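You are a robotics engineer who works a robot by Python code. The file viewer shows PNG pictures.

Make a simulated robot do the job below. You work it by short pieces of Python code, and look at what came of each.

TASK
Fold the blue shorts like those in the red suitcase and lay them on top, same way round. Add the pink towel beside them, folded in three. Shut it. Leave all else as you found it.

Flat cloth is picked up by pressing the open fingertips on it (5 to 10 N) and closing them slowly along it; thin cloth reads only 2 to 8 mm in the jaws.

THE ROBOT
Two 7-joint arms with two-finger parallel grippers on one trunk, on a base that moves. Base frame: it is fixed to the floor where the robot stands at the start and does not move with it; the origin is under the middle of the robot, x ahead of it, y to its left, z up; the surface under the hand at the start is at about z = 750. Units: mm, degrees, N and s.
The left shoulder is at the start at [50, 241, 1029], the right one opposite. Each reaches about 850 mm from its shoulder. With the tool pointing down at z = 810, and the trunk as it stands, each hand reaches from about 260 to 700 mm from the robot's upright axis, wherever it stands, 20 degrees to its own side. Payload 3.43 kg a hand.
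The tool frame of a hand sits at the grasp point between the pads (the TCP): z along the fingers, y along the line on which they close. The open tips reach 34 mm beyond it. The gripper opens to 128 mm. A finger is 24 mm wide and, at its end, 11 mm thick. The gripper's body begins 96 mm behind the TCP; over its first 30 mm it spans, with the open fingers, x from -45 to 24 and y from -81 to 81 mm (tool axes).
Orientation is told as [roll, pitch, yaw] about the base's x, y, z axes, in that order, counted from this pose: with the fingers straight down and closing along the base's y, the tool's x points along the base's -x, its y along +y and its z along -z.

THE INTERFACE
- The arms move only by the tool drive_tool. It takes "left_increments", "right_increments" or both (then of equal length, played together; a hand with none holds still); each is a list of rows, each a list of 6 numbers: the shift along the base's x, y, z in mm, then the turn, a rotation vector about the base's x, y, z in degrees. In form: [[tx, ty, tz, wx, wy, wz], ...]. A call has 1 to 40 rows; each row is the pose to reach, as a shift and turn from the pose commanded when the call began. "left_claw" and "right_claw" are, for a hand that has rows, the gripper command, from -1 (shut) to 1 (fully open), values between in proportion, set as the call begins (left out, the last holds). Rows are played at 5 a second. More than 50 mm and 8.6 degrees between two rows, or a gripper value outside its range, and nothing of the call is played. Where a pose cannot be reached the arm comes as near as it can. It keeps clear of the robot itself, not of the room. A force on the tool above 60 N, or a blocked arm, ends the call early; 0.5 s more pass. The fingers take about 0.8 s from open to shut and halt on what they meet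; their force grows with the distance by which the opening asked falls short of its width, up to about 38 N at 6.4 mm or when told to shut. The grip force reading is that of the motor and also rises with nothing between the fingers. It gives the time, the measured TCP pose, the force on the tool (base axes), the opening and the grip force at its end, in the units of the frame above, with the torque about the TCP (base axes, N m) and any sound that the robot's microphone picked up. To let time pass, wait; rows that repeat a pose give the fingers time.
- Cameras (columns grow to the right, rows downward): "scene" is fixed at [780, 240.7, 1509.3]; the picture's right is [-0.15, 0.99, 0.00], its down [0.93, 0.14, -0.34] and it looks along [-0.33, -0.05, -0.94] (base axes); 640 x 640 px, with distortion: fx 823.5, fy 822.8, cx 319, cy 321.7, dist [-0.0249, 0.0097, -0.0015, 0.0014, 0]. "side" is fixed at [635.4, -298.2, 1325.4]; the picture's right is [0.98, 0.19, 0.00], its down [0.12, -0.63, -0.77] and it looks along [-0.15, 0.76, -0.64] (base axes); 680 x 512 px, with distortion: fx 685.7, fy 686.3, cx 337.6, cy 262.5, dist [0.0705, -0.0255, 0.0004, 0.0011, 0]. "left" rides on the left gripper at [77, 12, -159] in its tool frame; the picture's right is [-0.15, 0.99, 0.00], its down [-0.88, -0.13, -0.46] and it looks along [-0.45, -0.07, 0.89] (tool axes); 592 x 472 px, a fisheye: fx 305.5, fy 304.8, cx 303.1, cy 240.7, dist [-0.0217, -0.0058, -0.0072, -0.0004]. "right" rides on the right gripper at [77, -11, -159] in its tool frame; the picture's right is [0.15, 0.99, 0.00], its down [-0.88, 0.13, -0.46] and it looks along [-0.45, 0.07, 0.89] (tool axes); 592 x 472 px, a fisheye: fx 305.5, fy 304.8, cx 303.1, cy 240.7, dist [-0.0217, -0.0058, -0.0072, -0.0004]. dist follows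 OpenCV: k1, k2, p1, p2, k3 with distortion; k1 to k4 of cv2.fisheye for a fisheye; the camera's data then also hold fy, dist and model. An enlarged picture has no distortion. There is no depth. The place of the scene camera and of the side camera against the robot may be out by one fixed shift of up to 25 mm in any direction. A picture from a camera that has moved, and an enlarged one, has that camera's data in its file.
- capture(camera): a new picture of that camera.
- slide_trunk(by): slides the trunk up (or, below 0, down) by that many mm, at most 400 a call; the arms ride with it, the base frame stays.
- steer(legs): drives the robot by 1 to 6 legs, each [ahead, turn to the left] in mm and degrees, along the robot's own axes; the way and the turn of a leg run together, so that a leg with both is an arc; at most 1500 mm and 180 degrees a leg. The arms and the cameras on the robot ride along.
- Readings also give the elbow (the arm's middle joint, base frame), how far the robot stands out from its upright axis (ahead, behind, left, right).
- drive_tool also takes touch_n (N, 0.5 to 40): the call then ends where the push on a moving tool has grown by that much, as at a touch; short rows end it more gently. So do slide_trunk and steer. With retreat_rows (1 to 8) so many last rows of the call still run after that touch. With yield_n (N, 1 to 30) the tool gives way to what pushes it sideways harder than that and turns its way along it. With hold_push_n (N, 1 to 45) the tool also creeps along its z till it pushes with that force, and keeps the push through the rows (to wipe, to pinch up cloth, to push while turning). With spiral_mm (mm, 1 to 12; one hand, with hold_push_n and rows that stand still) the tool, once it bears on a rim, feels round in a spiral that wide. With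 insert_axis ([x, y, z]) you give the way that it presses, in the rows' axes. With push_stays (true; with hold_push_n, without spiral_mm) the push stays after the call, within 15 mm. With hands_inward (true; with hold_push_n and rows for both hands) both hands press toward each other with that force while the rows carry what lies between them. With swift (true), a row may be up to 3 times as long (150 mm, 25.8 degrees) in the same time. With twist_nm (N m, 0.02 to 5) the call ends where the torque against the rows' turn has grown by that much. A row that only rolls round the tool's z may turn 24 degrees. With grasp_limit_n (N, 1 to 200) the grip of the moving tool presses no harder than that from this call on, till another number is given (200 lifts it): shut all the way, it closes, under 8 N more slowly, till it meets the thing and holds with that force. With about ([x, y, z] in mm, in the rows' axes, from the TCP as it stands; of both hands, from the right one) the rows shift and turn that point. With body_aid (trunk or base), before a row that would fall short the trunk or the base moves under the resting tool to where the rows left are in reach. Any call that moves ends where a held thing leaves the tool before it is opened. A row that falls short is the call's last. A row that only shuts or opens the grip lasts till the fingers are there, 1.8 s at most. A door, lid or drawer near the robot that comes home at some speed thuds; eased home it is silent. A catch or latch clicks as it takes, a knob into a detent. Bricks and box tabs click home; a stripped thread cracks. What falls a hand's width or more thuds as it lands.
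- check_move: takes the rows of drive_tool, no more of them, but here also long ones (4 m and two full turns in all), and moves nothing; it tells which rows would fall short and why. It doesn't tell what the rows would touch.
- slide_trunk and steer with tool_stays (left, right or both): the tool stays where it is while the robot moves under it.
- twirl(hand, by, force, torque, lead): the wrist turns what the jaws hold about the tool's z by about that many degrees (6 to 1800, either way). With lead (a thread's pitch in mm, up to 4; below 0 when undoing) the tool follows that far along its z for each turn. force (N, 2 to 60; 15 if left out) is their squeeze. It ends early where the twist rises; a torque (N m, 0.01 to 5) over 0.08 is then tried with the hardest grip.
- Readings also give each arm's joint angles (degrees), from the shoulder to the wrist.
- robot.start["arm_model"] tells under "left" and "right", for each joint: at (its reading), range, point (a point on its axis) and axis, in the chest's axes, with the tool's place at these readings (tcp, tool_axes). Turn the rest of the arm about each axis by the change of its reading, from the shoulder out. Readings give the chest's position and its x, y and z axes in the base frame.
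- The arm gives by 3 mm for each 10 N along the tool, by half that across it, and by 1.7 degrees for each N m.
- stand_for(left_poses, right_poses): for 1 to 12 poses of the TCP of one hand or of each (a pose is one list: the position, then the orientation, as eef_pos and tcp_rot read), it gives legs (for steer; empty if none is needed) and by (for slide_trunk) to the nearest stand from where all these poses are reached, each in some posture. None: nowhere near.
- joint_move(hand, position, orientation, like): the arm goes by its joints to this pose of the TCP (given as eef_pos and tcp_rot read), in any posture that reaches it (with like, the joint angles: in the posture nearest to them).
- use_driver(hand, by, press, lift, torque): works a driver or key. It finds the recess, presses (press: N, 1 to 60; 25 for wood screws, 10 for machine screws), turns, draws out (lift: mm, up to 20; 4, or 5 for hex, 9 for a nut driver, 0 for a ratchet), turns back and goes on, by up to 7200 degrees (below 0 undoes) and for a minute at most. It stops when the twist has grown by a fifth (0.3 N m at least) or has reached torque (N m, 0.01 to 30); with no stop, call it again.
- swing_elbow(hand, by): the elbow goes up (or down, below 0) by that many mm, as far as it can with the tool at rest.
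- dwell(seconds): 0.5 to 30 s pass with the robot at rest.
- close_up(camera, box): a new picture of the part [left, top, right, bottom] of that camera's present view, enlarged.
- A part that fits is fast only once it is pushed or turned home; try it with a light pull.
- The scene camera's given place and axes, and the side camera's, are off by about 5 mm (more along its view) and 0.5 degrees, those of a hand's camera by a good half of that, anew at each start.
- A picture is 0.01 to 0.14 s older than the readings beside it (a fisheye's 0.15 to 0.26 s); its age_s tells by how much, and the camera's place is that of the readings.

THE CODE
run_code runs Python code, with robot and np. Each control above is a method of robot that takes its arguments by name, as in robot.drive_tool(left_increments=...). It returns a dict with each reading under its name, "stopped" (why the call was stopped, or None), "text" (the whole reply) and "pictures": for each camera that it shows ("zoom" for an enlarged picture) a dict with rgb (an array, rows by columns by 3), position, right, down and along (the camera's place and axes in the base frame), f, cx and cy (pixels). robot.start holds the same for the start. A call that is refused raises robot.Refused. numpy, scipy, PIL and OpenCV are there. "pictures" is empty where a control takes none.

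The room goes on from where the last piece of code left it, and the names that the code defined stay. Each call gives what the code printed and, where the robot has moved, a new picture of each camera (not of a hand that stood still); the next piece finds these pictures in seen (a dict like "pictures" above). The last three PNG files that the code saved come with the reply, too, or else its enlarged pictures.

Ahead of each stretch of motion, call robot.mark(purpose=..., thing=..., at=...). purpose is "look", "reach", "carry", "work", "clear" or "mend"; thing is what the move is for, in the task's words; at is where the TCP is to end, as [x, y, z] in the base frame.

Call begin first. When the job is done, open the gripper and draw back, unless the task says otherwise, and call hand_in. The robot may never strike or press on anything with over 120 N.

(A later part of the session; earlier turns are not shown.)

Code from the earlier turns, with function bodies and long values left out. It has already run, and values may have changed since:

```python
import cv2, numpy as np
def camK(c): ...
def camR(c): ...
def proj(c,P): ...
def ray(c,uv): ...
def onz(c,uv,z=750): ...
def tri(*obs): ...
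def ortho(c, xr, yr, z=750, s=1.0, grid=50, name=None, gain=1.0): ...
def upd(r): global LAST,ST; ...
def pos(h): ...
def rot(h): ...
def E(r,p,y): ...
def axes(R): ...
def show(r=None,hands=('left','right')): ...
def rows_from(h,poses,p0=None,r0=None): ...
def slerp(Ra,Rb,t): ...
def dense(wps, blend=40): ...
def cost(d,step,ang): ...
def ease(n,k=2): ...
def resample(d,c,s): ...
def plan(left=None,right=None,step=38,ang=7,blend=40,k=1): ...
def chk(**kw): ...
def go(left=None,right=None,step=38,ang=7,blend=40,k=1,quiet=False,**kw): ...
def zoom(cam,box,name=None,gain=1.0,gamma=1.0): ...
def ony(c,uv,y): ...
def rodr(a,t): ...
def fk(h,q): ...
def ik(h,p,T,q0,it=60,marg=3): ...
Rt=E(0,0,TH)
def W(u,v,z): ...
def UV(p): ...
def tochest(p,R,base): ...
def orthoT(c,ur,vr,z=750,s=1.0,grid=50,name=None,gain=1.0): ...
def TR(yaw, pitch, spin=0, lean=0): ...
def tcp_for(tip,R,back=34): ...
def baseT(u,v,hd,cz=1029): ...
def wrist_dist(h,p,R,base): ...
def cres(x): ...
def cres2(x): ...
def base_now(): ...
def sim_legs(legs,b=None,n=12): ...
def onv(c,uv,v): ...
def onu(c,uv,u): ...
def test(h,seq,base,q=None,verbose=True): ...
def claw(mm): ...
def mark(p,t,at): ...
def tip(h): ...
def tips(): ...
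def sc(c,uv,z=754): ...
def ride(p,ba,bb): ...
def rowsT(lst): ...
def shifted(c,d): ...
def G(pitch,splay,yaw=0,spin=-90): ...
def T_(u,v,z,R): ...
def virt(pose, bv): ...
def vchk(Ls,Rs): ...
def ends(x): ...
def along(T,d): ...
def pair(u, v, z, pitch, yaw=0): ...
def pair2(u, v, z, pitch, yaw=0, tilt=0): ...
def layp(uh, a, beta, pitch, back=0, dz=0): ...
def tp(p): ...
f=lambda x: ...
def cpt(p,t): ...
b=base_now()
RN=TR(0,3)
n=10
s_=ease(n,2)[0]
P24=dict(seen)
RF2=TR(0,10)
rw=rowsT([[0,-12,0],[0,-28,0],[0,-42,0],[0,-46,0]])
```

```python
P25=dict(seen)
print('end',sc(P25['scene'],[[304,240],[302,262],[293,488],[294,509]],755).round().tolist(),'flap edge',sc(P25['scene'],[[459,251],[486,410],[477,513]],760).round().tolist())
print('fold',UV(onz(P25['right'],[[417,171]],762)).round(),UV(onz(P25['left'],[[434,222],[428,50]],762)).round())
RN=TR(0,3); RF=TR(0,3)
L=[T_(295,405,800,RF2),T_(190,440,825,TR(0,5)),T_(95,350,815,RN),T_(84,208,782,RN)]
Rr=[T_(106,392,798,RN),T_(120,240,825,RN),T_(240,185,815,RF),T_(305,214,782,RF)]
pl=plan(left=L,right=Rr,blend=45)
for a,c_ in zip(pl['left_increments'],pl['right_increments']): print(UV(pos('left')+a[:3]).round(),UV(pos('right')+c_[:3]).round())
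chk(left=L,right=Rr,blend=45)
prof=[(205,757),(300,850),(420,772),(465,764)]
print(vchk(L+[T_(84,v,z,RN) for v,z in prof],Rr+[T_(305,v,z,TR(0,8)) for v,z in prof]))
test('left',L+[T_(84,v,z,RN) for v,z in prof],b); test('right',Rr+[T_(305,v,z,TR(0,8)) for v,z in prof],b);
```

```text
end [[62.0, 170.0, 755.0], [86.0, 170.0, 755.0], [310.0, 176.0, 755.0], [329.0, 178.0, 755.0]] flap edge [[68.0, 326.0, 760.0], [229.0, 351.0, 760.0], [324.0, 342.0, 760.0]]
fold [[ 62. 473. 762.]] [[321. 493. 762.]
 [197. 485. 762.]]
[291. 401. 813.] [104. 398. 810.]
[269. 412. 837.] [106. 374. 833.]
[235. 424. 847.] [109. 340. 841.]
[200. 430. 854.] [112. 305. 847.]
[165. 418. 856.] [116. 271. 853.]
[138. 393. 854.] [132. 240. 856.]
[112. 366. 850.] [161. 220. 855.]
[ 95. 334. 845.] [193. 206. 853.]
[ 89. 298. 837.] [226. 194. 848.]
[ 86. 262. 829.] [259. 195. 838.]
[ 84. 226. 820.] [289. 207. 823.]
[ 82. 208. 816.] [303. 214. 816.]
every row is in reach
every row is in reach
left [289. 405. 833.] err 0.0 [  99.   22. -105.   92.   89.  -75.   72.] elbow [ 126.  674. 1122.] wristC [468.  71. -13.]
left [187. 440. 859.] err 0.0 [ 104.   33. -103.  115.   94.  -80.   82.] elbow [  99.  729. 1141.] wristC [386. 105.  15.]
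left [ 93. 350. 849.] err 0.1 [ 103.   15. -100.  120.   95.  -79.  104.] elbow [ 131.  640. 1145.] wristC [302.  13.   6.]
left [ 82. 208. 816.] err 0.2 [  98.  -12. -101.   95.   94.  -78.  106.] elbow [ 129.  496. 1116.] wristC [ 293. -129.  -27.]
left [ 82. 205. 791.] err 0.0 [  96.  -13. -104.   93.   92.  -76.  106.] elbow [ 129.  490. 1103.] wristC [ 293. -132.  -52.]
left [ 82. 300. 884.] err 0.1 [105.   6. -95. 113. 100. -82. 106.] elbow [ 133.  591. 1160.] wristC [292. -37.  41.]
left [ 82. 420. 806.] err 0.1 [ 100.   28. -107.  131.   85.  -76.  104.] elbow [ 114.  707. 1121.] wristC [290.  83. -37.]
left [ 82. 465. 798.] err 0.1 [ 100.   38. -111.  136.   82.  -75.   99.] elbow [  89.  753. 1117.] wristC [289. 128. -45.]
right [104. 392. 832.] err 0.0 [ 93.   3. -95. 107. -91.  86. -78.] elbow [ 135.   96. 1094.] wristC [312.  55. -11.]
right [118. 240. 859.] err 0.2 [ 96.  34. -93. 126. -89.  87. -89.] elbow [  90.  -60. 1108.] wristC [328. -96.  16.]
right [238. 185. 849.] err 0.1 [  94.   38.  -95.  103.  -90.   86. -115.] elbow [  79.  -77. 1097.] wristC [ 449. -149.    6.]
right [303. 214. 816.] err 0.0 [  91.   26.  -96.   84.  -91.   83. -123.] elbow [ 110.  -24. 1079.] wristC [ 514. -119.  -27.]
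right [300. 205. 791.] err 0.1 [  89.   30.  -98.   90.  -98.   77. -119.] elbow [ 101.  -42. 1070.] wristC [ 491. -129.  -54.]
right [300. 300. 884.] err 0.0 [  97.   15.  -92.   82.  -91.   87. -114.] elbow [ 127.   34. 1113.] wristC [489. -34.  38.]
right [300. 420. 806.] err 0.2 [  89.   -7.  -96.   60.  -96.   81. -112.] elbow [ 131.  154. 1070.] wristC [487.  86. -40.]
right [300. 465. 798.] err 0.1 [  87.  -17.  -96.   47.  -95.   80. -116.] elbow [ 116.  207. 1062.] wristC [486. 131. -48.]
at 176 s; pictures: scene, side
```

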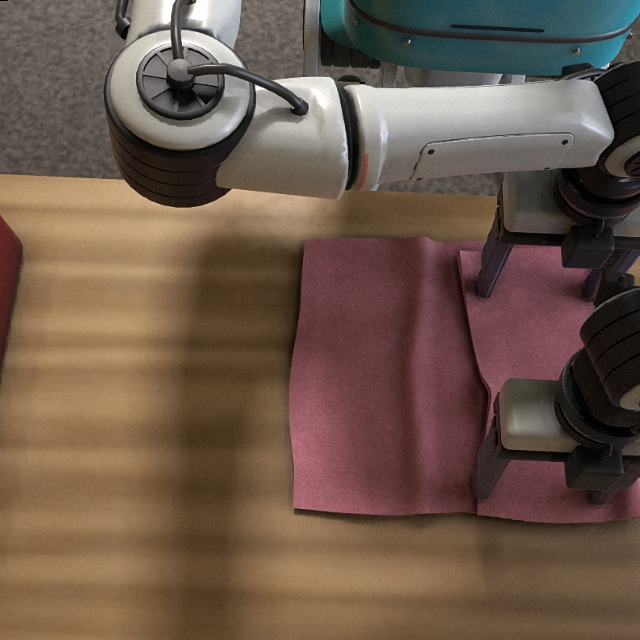

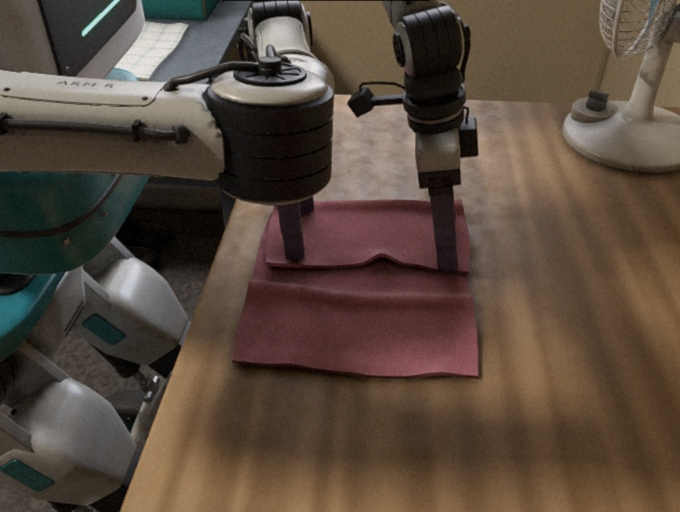

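```python
mark('reach','right corners of the pink towel',W(305,207,790))
go(left=[(pos('left')+[0,0,20],None)],right=[(pos('right')+[0,0,20],None)],step=14,quiet=True)
L=[T_(215,475,820,TR(0,5)),T_(105,400,815,RN),T_(85,225,795,RN),T_(85,201,778,RN)]
Rr=[T_(115,215,820,RN),T_(235,170,815,RF),T_(305,207,795,RF),T_(305,207,778,RF)]
pl=plan(left=L,right=Rr,blend=45)
for a,c_ in zip(pl['left_increments'],pl['right_increments']): print(UV(pos('left')+a[:3]).round(),UV(pos('right')+c_[:3]).round())
c=chk(left=L,right=Rr,blend=45)
if 'every row' in c['text']:
    go(left=L,right=Rr,blend=45,left_claw=claw(52),right_claw=claw(52))
    go(left=[T_(85,201,751,RN)],right=[T_(305,207,751,RF)],step=5,touch_n=6); tips(); print([k for k in LAST if k not in robot.start])
```

```text
[281. 409. 820.] [105. 386. 816.]
[256. 433. 832.] [107. 354. 823.]
[230. 455. 844.] [108. 321. 831.]
[195. 459. 852.] [110. 288. 838.]
[164. 442. 852.] [111. 256. 845.]
[134. 421. 850.] [121. 225. 851.]
[110. 393. 848.] [146. 203. 852.]
[ 99. 359. 844.] [177. 191. 851.]
[ 94. 323. 840.] [209. 181. 850.]
[ 90. 287. 836.] [241. 179. 845.]
[ 86. 251. 832.] [272. 190. 838.]
[ 83. 216. 822.] [299. 205. 827.]
[ 83. 201. 812.] [303. 207. 812.]
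every row is in reach
t 179.7 stopped: None
left p [444.8, 207.6, 812.0] r [0.0, -3.1, 5.5] F [-1.8, -0.7, -1.8] open 51.6 g 0.0 elb [461.0, 498.0, 1116.0]
right p [663.2, 236.1, 811.7] r [-0.3, -2.6, 5.7] F [1.2, 0.4, 0.9] open 52.5 g 0.0 elb [493.0, -17.0, 1076.0]
t 181.7 stopped: stopped in row 7 (left hand): the force on the tool changed by as much as was asked; the commanded pose now lies on the row's line, as far along as the tool got
left p [445.8, 208.0, 789.0] r [-0.1, -3.1, 5.5] F [3.1, 0.2, 2.4] open 51.6 g 0.1 elb [461.0, 496.1, 1102.0]
right p [663.3, 235.6, 788.9] r [0.2, -3.2, 5.6] F [-1.3, 0.8, 1.0] open 52.5 g 0.0 elb [491.0, -19.0, 1064.0]
left tipUV [ 85.6 200.7 755. ]
right tipUV [304.8 207.1 755. ]
["left joints allow a turn about the tool's z of", "right joints allow a turn about the tool's z of", 'stopped in row 7 (left hand)']
at 182 s; pictures: scene, right, left, side
```

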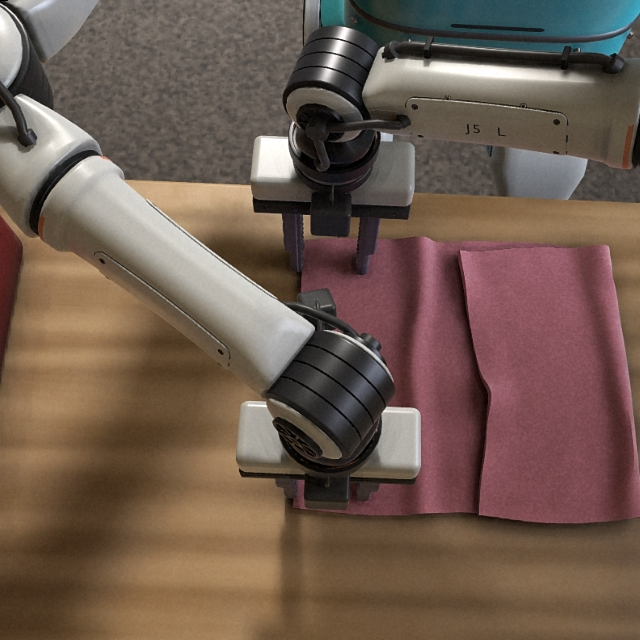

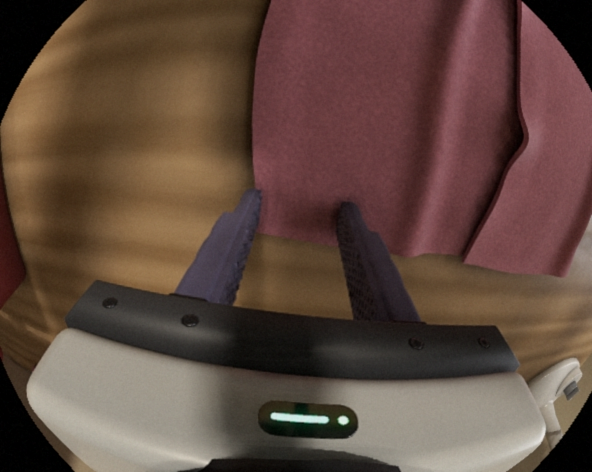

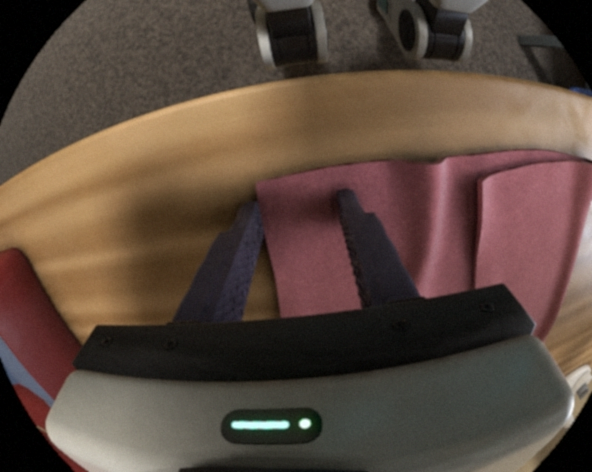

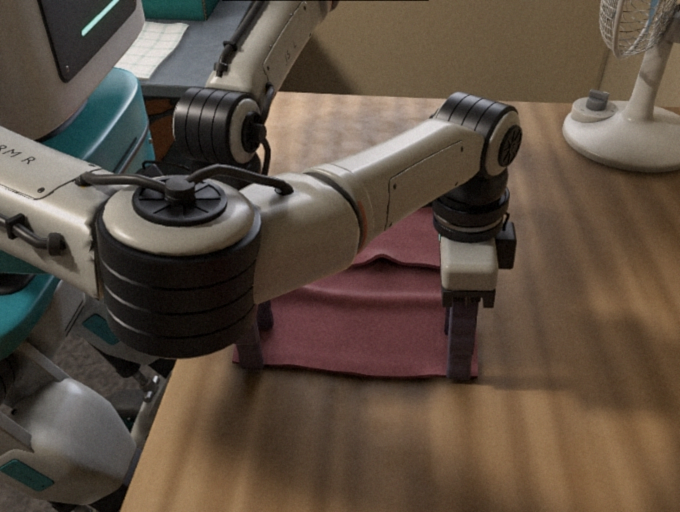

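```python
rows=[[0,0,-0.9,0,0,0]]*7
r=upd(robot.drive_tool(left_increments=rows,right_increments=rows,left_claw=-1,right_claw=-1,hold_push_n=6,grasp_limit_n=12)); show(); tips()
zl=zoom('left',[240,150,360,270],'a.png',1.5,0.8)
zr=zoom('right',[240,150,360,270],'b.png',1.5,0.8)
```

```text
t 186.9 stopped: None
left p [445.5, 208.7, 788.4] r [0.0, -3.0, 5.8] F [3.4, 1.6, 6.7] open 5.2 g 13.6 elb [462.0, 497.0, 1101.0]
right p [663.7, 235.6, 787.9] r [0.3, -3.3, 5.6] F [-0.8, -1.1, 5.9] open 5.5 g 13.7 elb [491.0, -19.0, 1064.0]
left tipUV [ 85.3 201.5 754.4]
right tipUV [305.3 207.2 754. ]
at 187 s; pictures: scene, right, left, side, a.png, b.png
```

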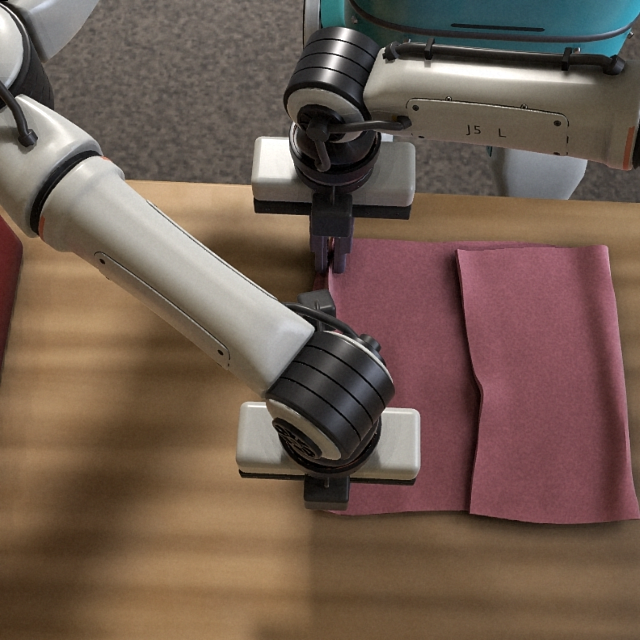

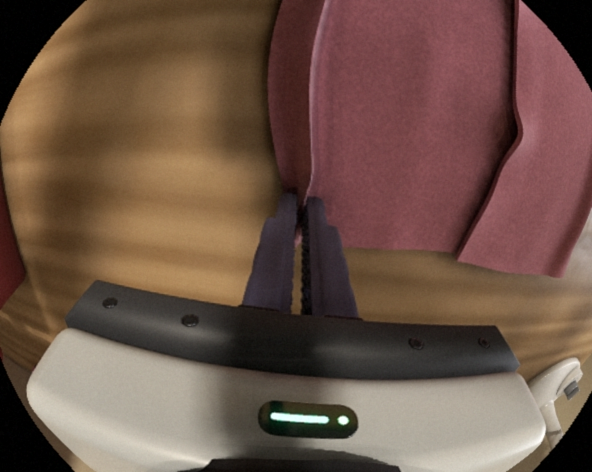

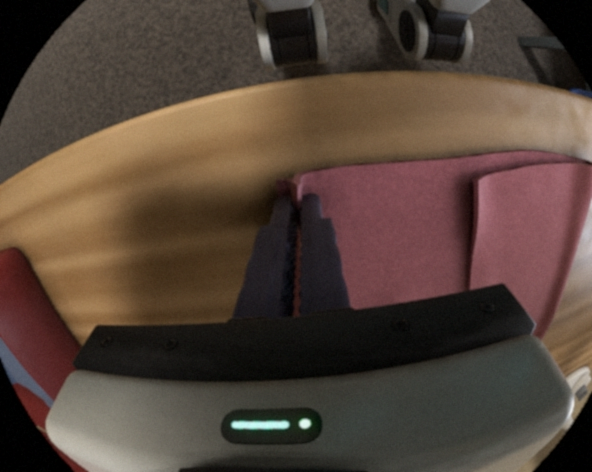

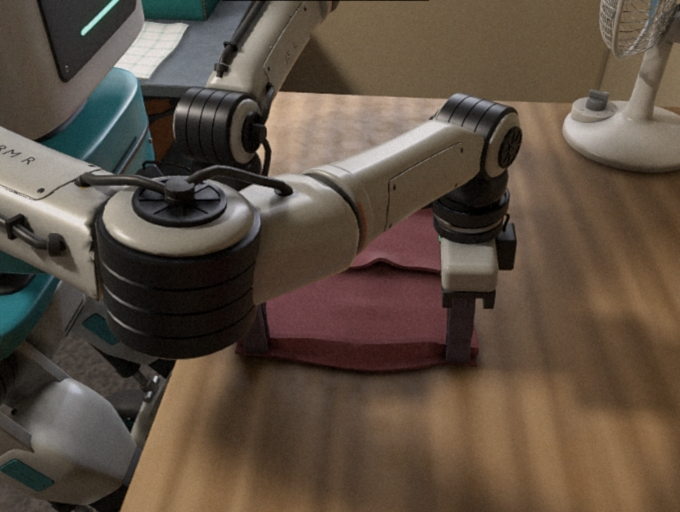

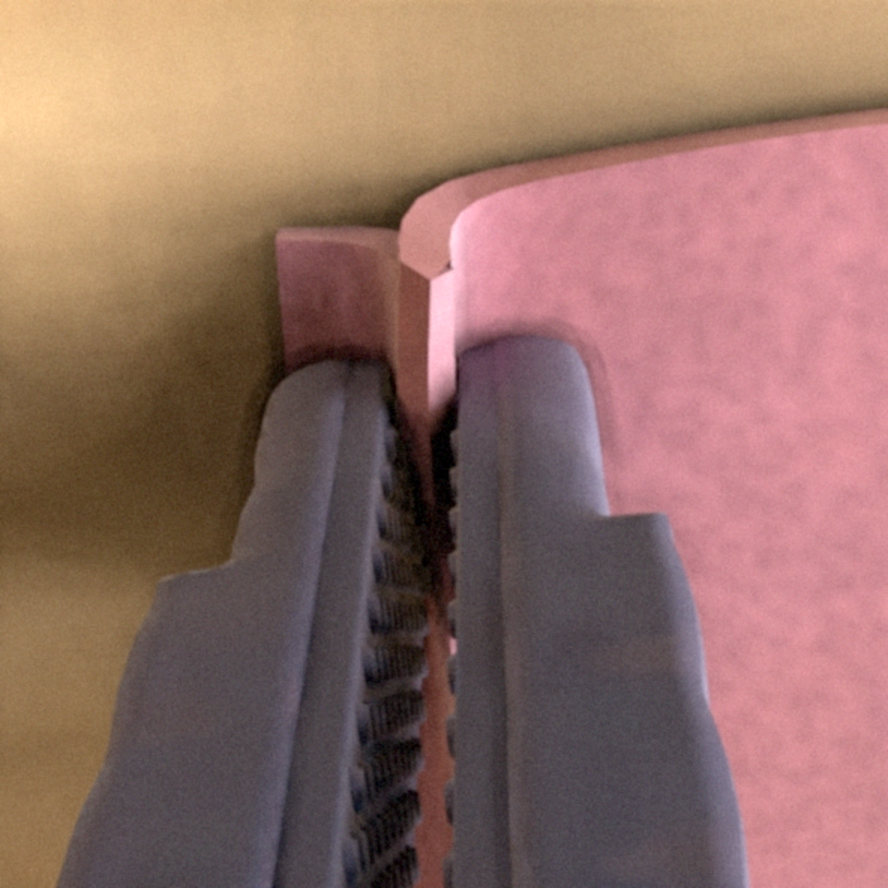

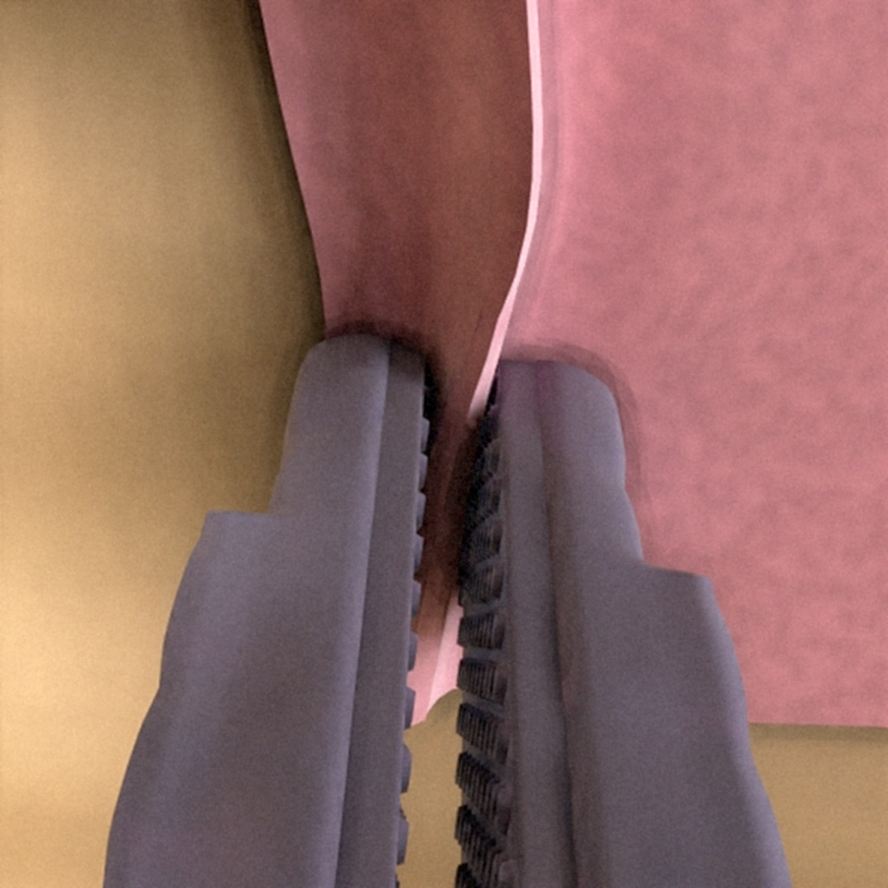

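```python
show(); tips()
c=robot.capture(camera='scene'); 
from PIL import Image
Image.fromarray(c['pictures']['scene']['rgb']).save('s.png')
c2=robot.capture(camera='side'); Image.fromarray(c2['pictures']['side']['rgb']).save('d.png')
```

```text
t 186.9 stopped: None
left p [445.5, 208.7, 788.4] r [0.0, -3.0, 5.8] F [3.4, 1.6, 6.7] open 5.2 g 13.6 elb [462.0, 497.0, 1101.0]
right p [663.7, 235.6, 787.9] r [0.3, -3.3, 5.6] F [-0.8, -1.1, 5.9] open 5.5 g 13.7 elb [491.0, -19.0, 1064.0]
left tipUV [ 85.3 201.5 754.4]
right tipUV [305.3 207.2 754. ]
at 187 s; pictures: s.png, d.png
```

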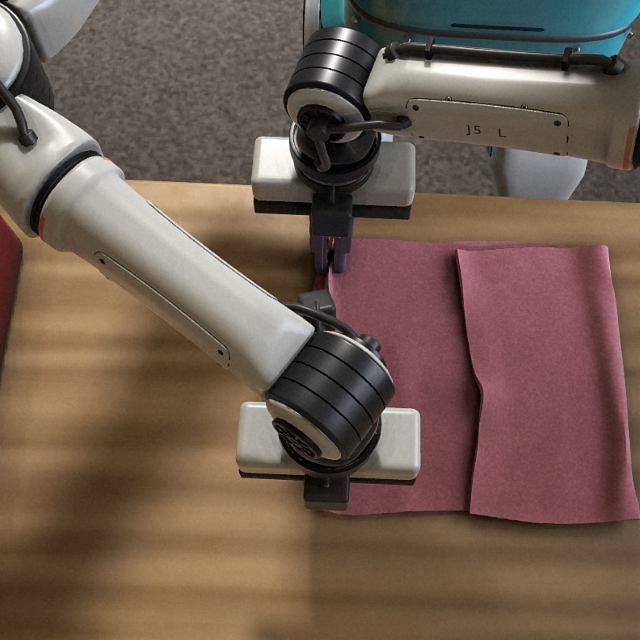

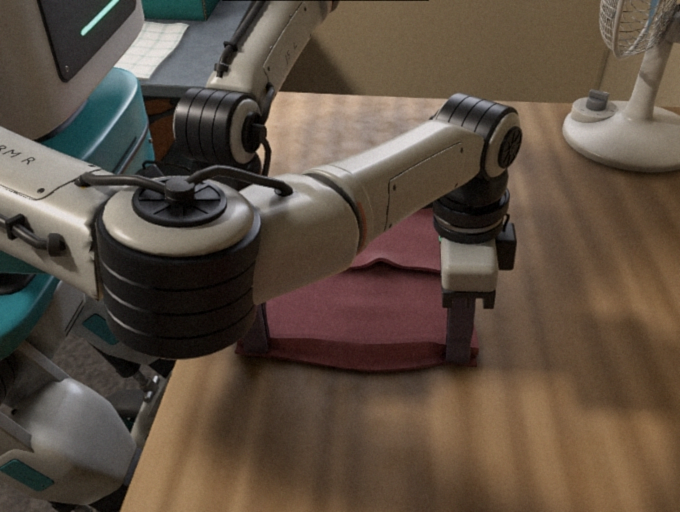

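```python
Ls=[T_(85.3,236,794,TR(0,3)),T_(85.3,314,860,TR(0,3)),T_(85.3,374,822,TR(0,3)),T_(85.3,416,774,TR(0,3))]
Rs=[T_(305.3,243,795,TR(0,3)),T_(305.3,325,863,TR(0,5)),T_(305.3,387,824,TR(0,7)),T_(305.3,431,774,TR(0,8))]
p=plan(Ls,Rs,22,7,30,2)
print(len(p['left_increments']))
for l,r_ in zip(p['left_increments'],p['right_increments']):
    print(np.round(Rt.inv().apply(l[:3]),1),np.round(Rt.inv().apply(r_[:3]),1))
print(robot.check_move(**p)['text'])
z=zoom('scene',[280,200,640,560],'a.png',1.2)
```

```text
16
[-0.   4.4  5. ] [0.  4.6 5.2]
[-0.  13.2 15.1] [ 0.1 13.8 15.7]
[-0.  26.6 30.1] [ 0.1 27.8 31.3]
[-0.  40.9 44.3] [ 0.  42.8 45.9]
[-0.  55.9 57.6] [-0.2 58.5 59.7]
[-0.  71.2 70.6] [-0.4 74.7 73.1]
[-0.  86.6 83.6] [-0.6 90.8 86.4]
[ -0.  103.3  94.5] [ -0.9 108.2  97.8]
[ -0.  123.1  95.9] [ -1.2 128.7  99.3]
[ -0.  141.1  87.4] [ -1.6 147.5  90.3]
[ -0.  157.9  76.3] [ -1.9 165.   78.9]
[ -0.  173.6  63.8] [ -2.2 181.4  65.8]
[ -0.  188.   49.8] [ -2.4 196.3  51.2]
[ -0.  201.3  34.7] [ -2.6 210.2  35.5]
[ -0.  210.1  24.6] [ -2.7 219.4  25. ]
[ -0.  214.5  19.6] [ -2.8 224.   19.8]
every row is in reach
at 187 s; pictures: scene, side, a.png
```

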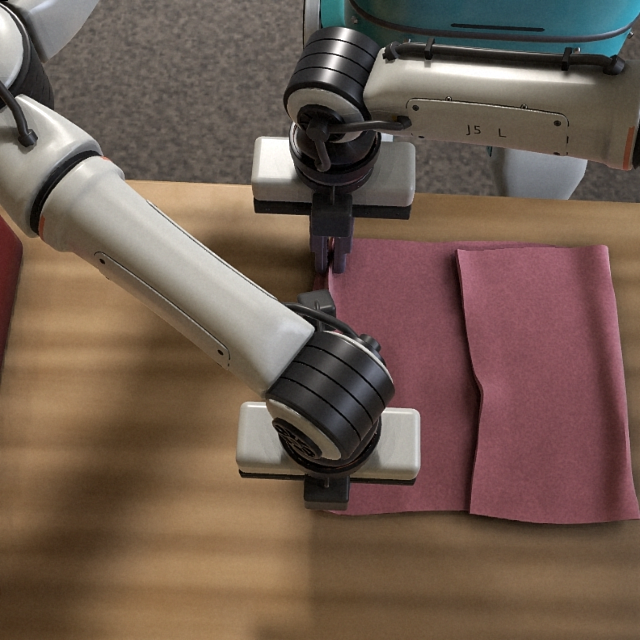

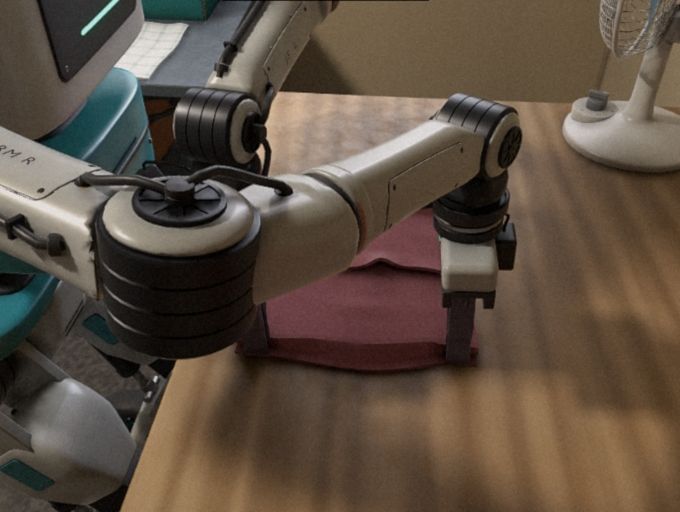

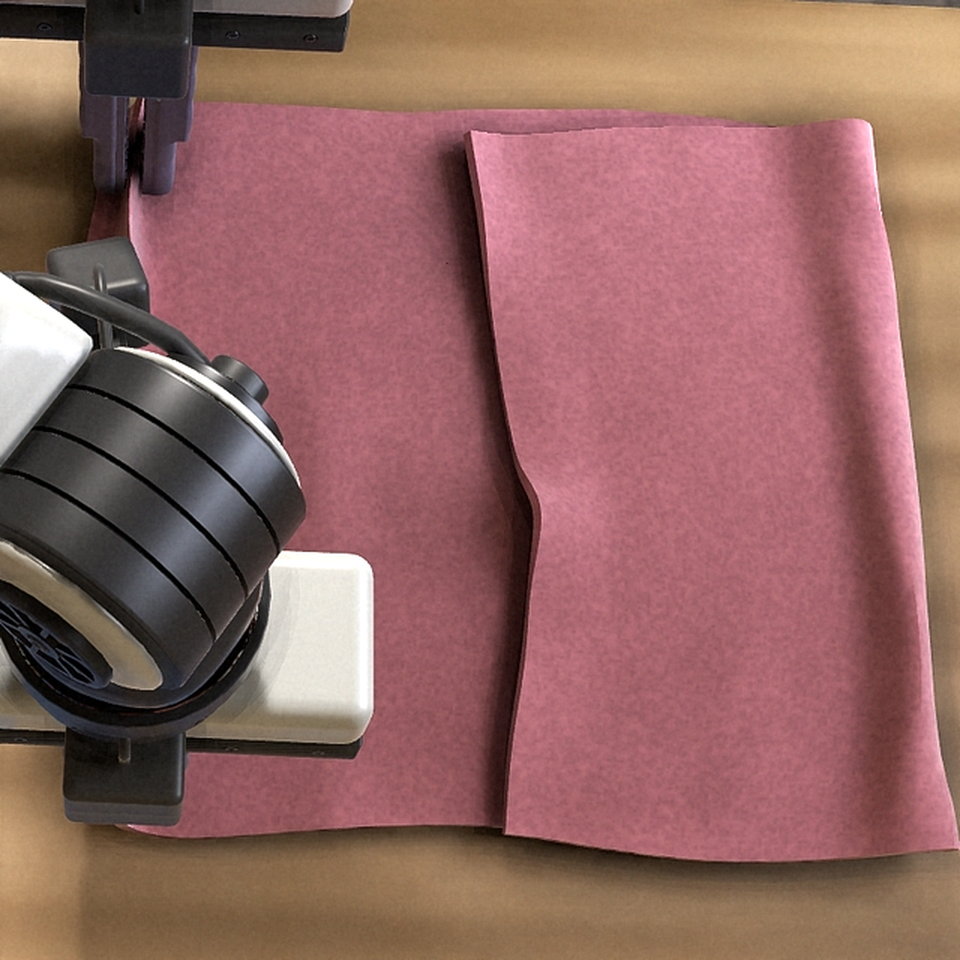

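```python
Ls=[T_(85.3,236,796,TR(0,3)),T_(85.3,314,863,TR(0,3)),T_(85.3,374,825,TR(0,3)),T_(85.3,414,778,TR(0,3))]
Rs=[T_(305.3,243,797,TR(0,3)),T_(305.3,325,866,TR(0,5)),T_(305.3,387,827,TR(0,7)),T_(305.3,429,778,TR(0,8))]
mark('work','pink towel',Ls[-1][0])
go(left=Ls,right=Rs,step=22,blend=30,k=2); tips()
z=zoom('scene',[320,200,640,560],'a.png',1.2)
z2=zoom('side',[220,150,560,400],'b.png',1.4)
```

```text
t 190.6 stopped: None
left p [425.3, 419.9, 810.6] r [-0.1, -2.9, 5.8] F [1.0, 0.4, 0.6] open 5.2 g 12.9 elb [429.0, 710.0, 1120.0]
right p [639.1, 456.2, 808.6] r [-0.4, -7.9, 5.2] F [-1.5, -1.0, 0.3] open 5.2 g 12.9 elb [493.0, 178.0, 1071.0]
left tipUV [ 85.8 413.6 776.6]
right tipUV [305.1 428.7 774.9]
at 191 s; pictures: scene, right, left, side, a.png, b.png
```

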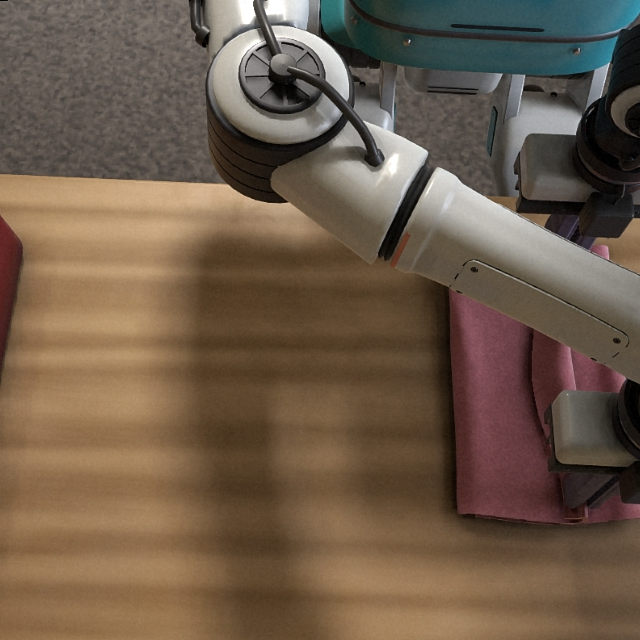

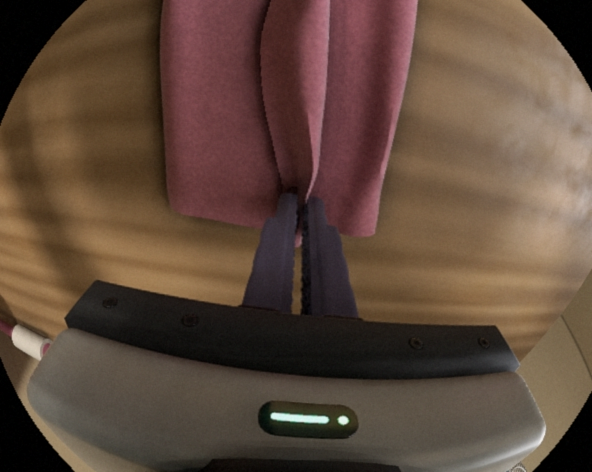

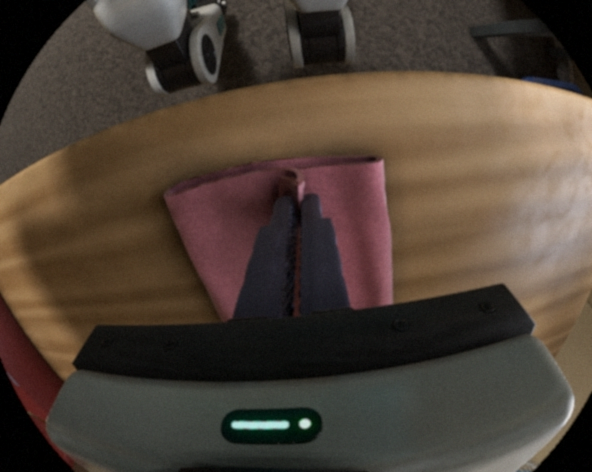

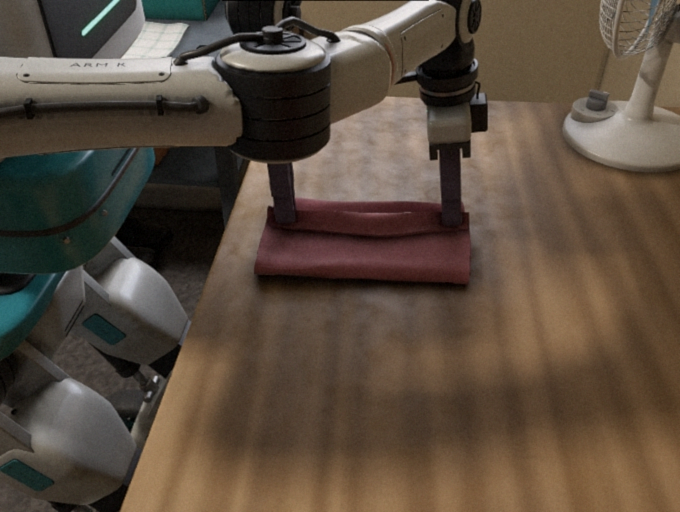

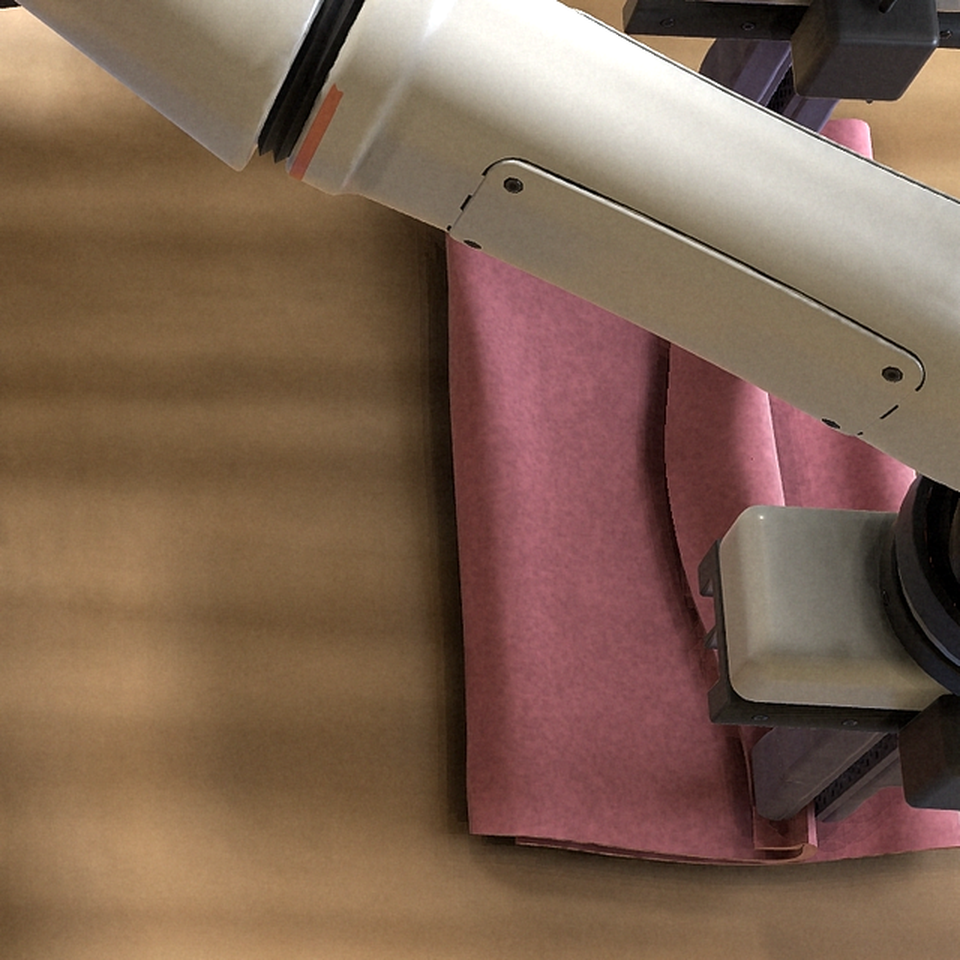

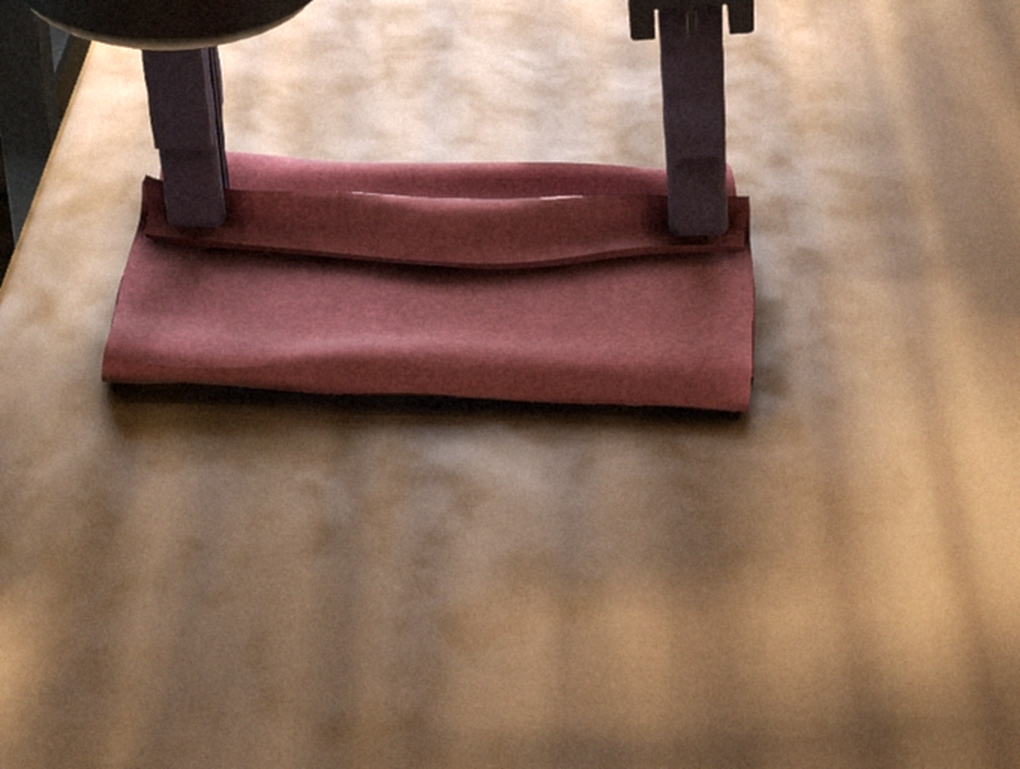

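```python
for n,p_,zz in (('fold far',(470,833),758),('fold mid',(456,520),758),('fold near',(448,235),758),('flap1 edge far',(517,843),756),('lip mid',(665,440),770),('apex mid',(775,440),785),('first fold near',(870,125),760)):
    print(n,np.round(sc(z,np.array(p_)/1.5,zz),1))
L=seen['left'];R_=seen['right']
for n,c,p_,zz in (('L fold2',L,(166,192),760),('L fold1',L,(384,158),760),('R fold2',R_,(172,210),760),('R fold1',R_,(376,236),760)):
    print(n,np.round(UV(onz(c,p_,zz)),1))
zl=zoom('left',[150,120,420,320],'a.png',1.6); zr=zoom('right',[150,60,430,270],'b.png',1.4)
```

```text
fold far [[324.7 325.  758. ]]
fold mid [[216.2 320.1 758. ]]
fold near [[107.6 317.  758. ]]
flap1 edge far [[326.9 341.2 756. ]]
lip mid [[186.2 391.8 770. ]]
apex mid [[188.8 426.  785. ]]
first fold near [[ 54.8 475.1 760. ]]
L fold2 [[ 59.4 311.6 760. ]]
L fold1 [[ 59.2 475.1 760. ]]
R fold2 [[325.1 326.5 760. ]]
R fold1 [[324.9 489.3 760. ]]
at 191 s; pictures: a.png, b.png
```

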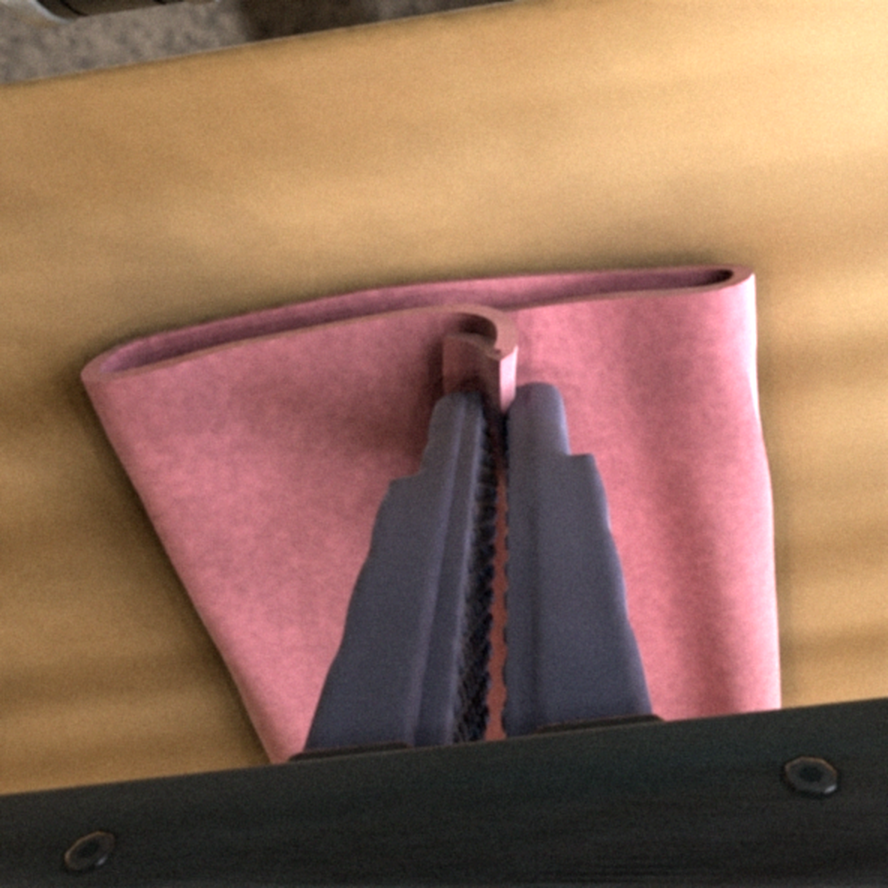

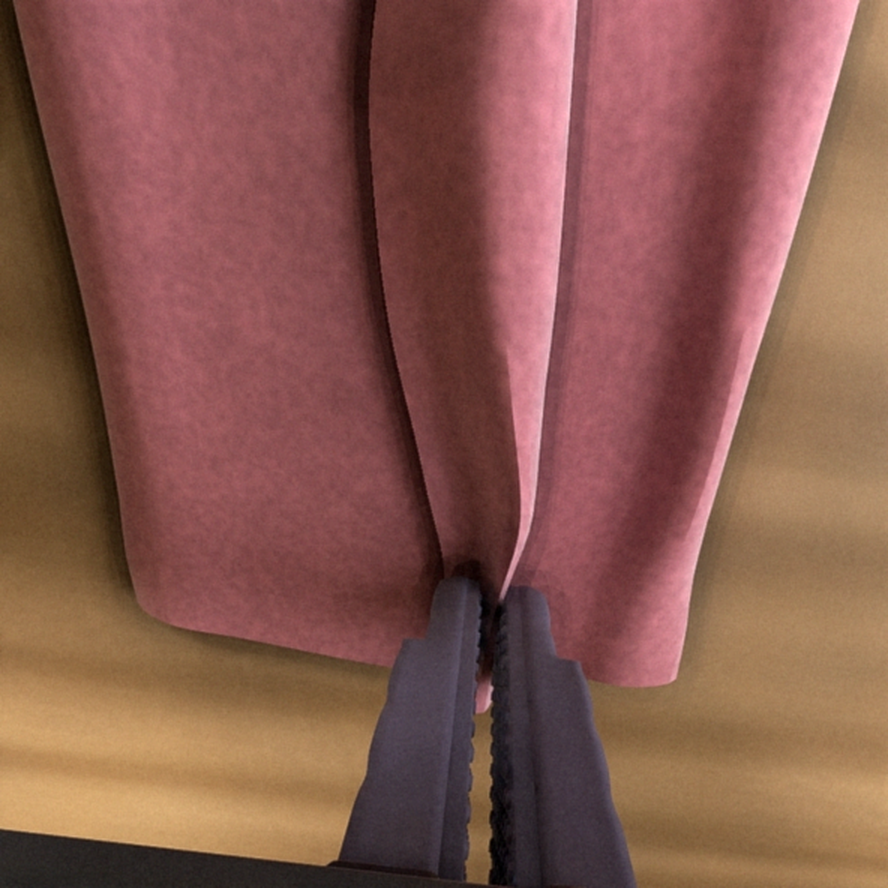

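```python
mark('clear','pink towel',pos('left')+[0,0,26])
rows=rowsT([[0,0,-2],[0,1,-4],[0,2,-2],[0,3,8],[0,3,20],[0,3,26]])
r=upd(robot.drive_tool(left_increments=rows,right_increments=rows,left_claw=claw(32),right_claw=claw(32),grasp_limit_n=200)); show(r); tips()
zl=zoom('left',[150,120,420,320],'a.png',1.6); zr=zoom('right',[150,60,430,270],'b.png',1.4); z2=zoom('side',[220,150,560,400],'c.png',1.4)
```

```text
t 192.1 stopped: None
left p [424.2, 422.9, 836.3] r [-0.2, -3.0, 5.7] F [2.7, 2.1, 1.4] open 32.2 g 0.1 elb [424.0, 717.0, 1133.0]
right p [638.6, 459.4, 834.7] r [-0.4, -7.9, 5.2] F [-1.7, -0.3, -1.2] open 32.2 g 0.1 elb [493.0, 180.0, 1084.0]
left tipUV [ 85.  416.6 802.3]
right tipUV [304.9 431.9 801. ]
at 192 s; pictures: scene, right, left, side, a.png, b.png, c.png
```

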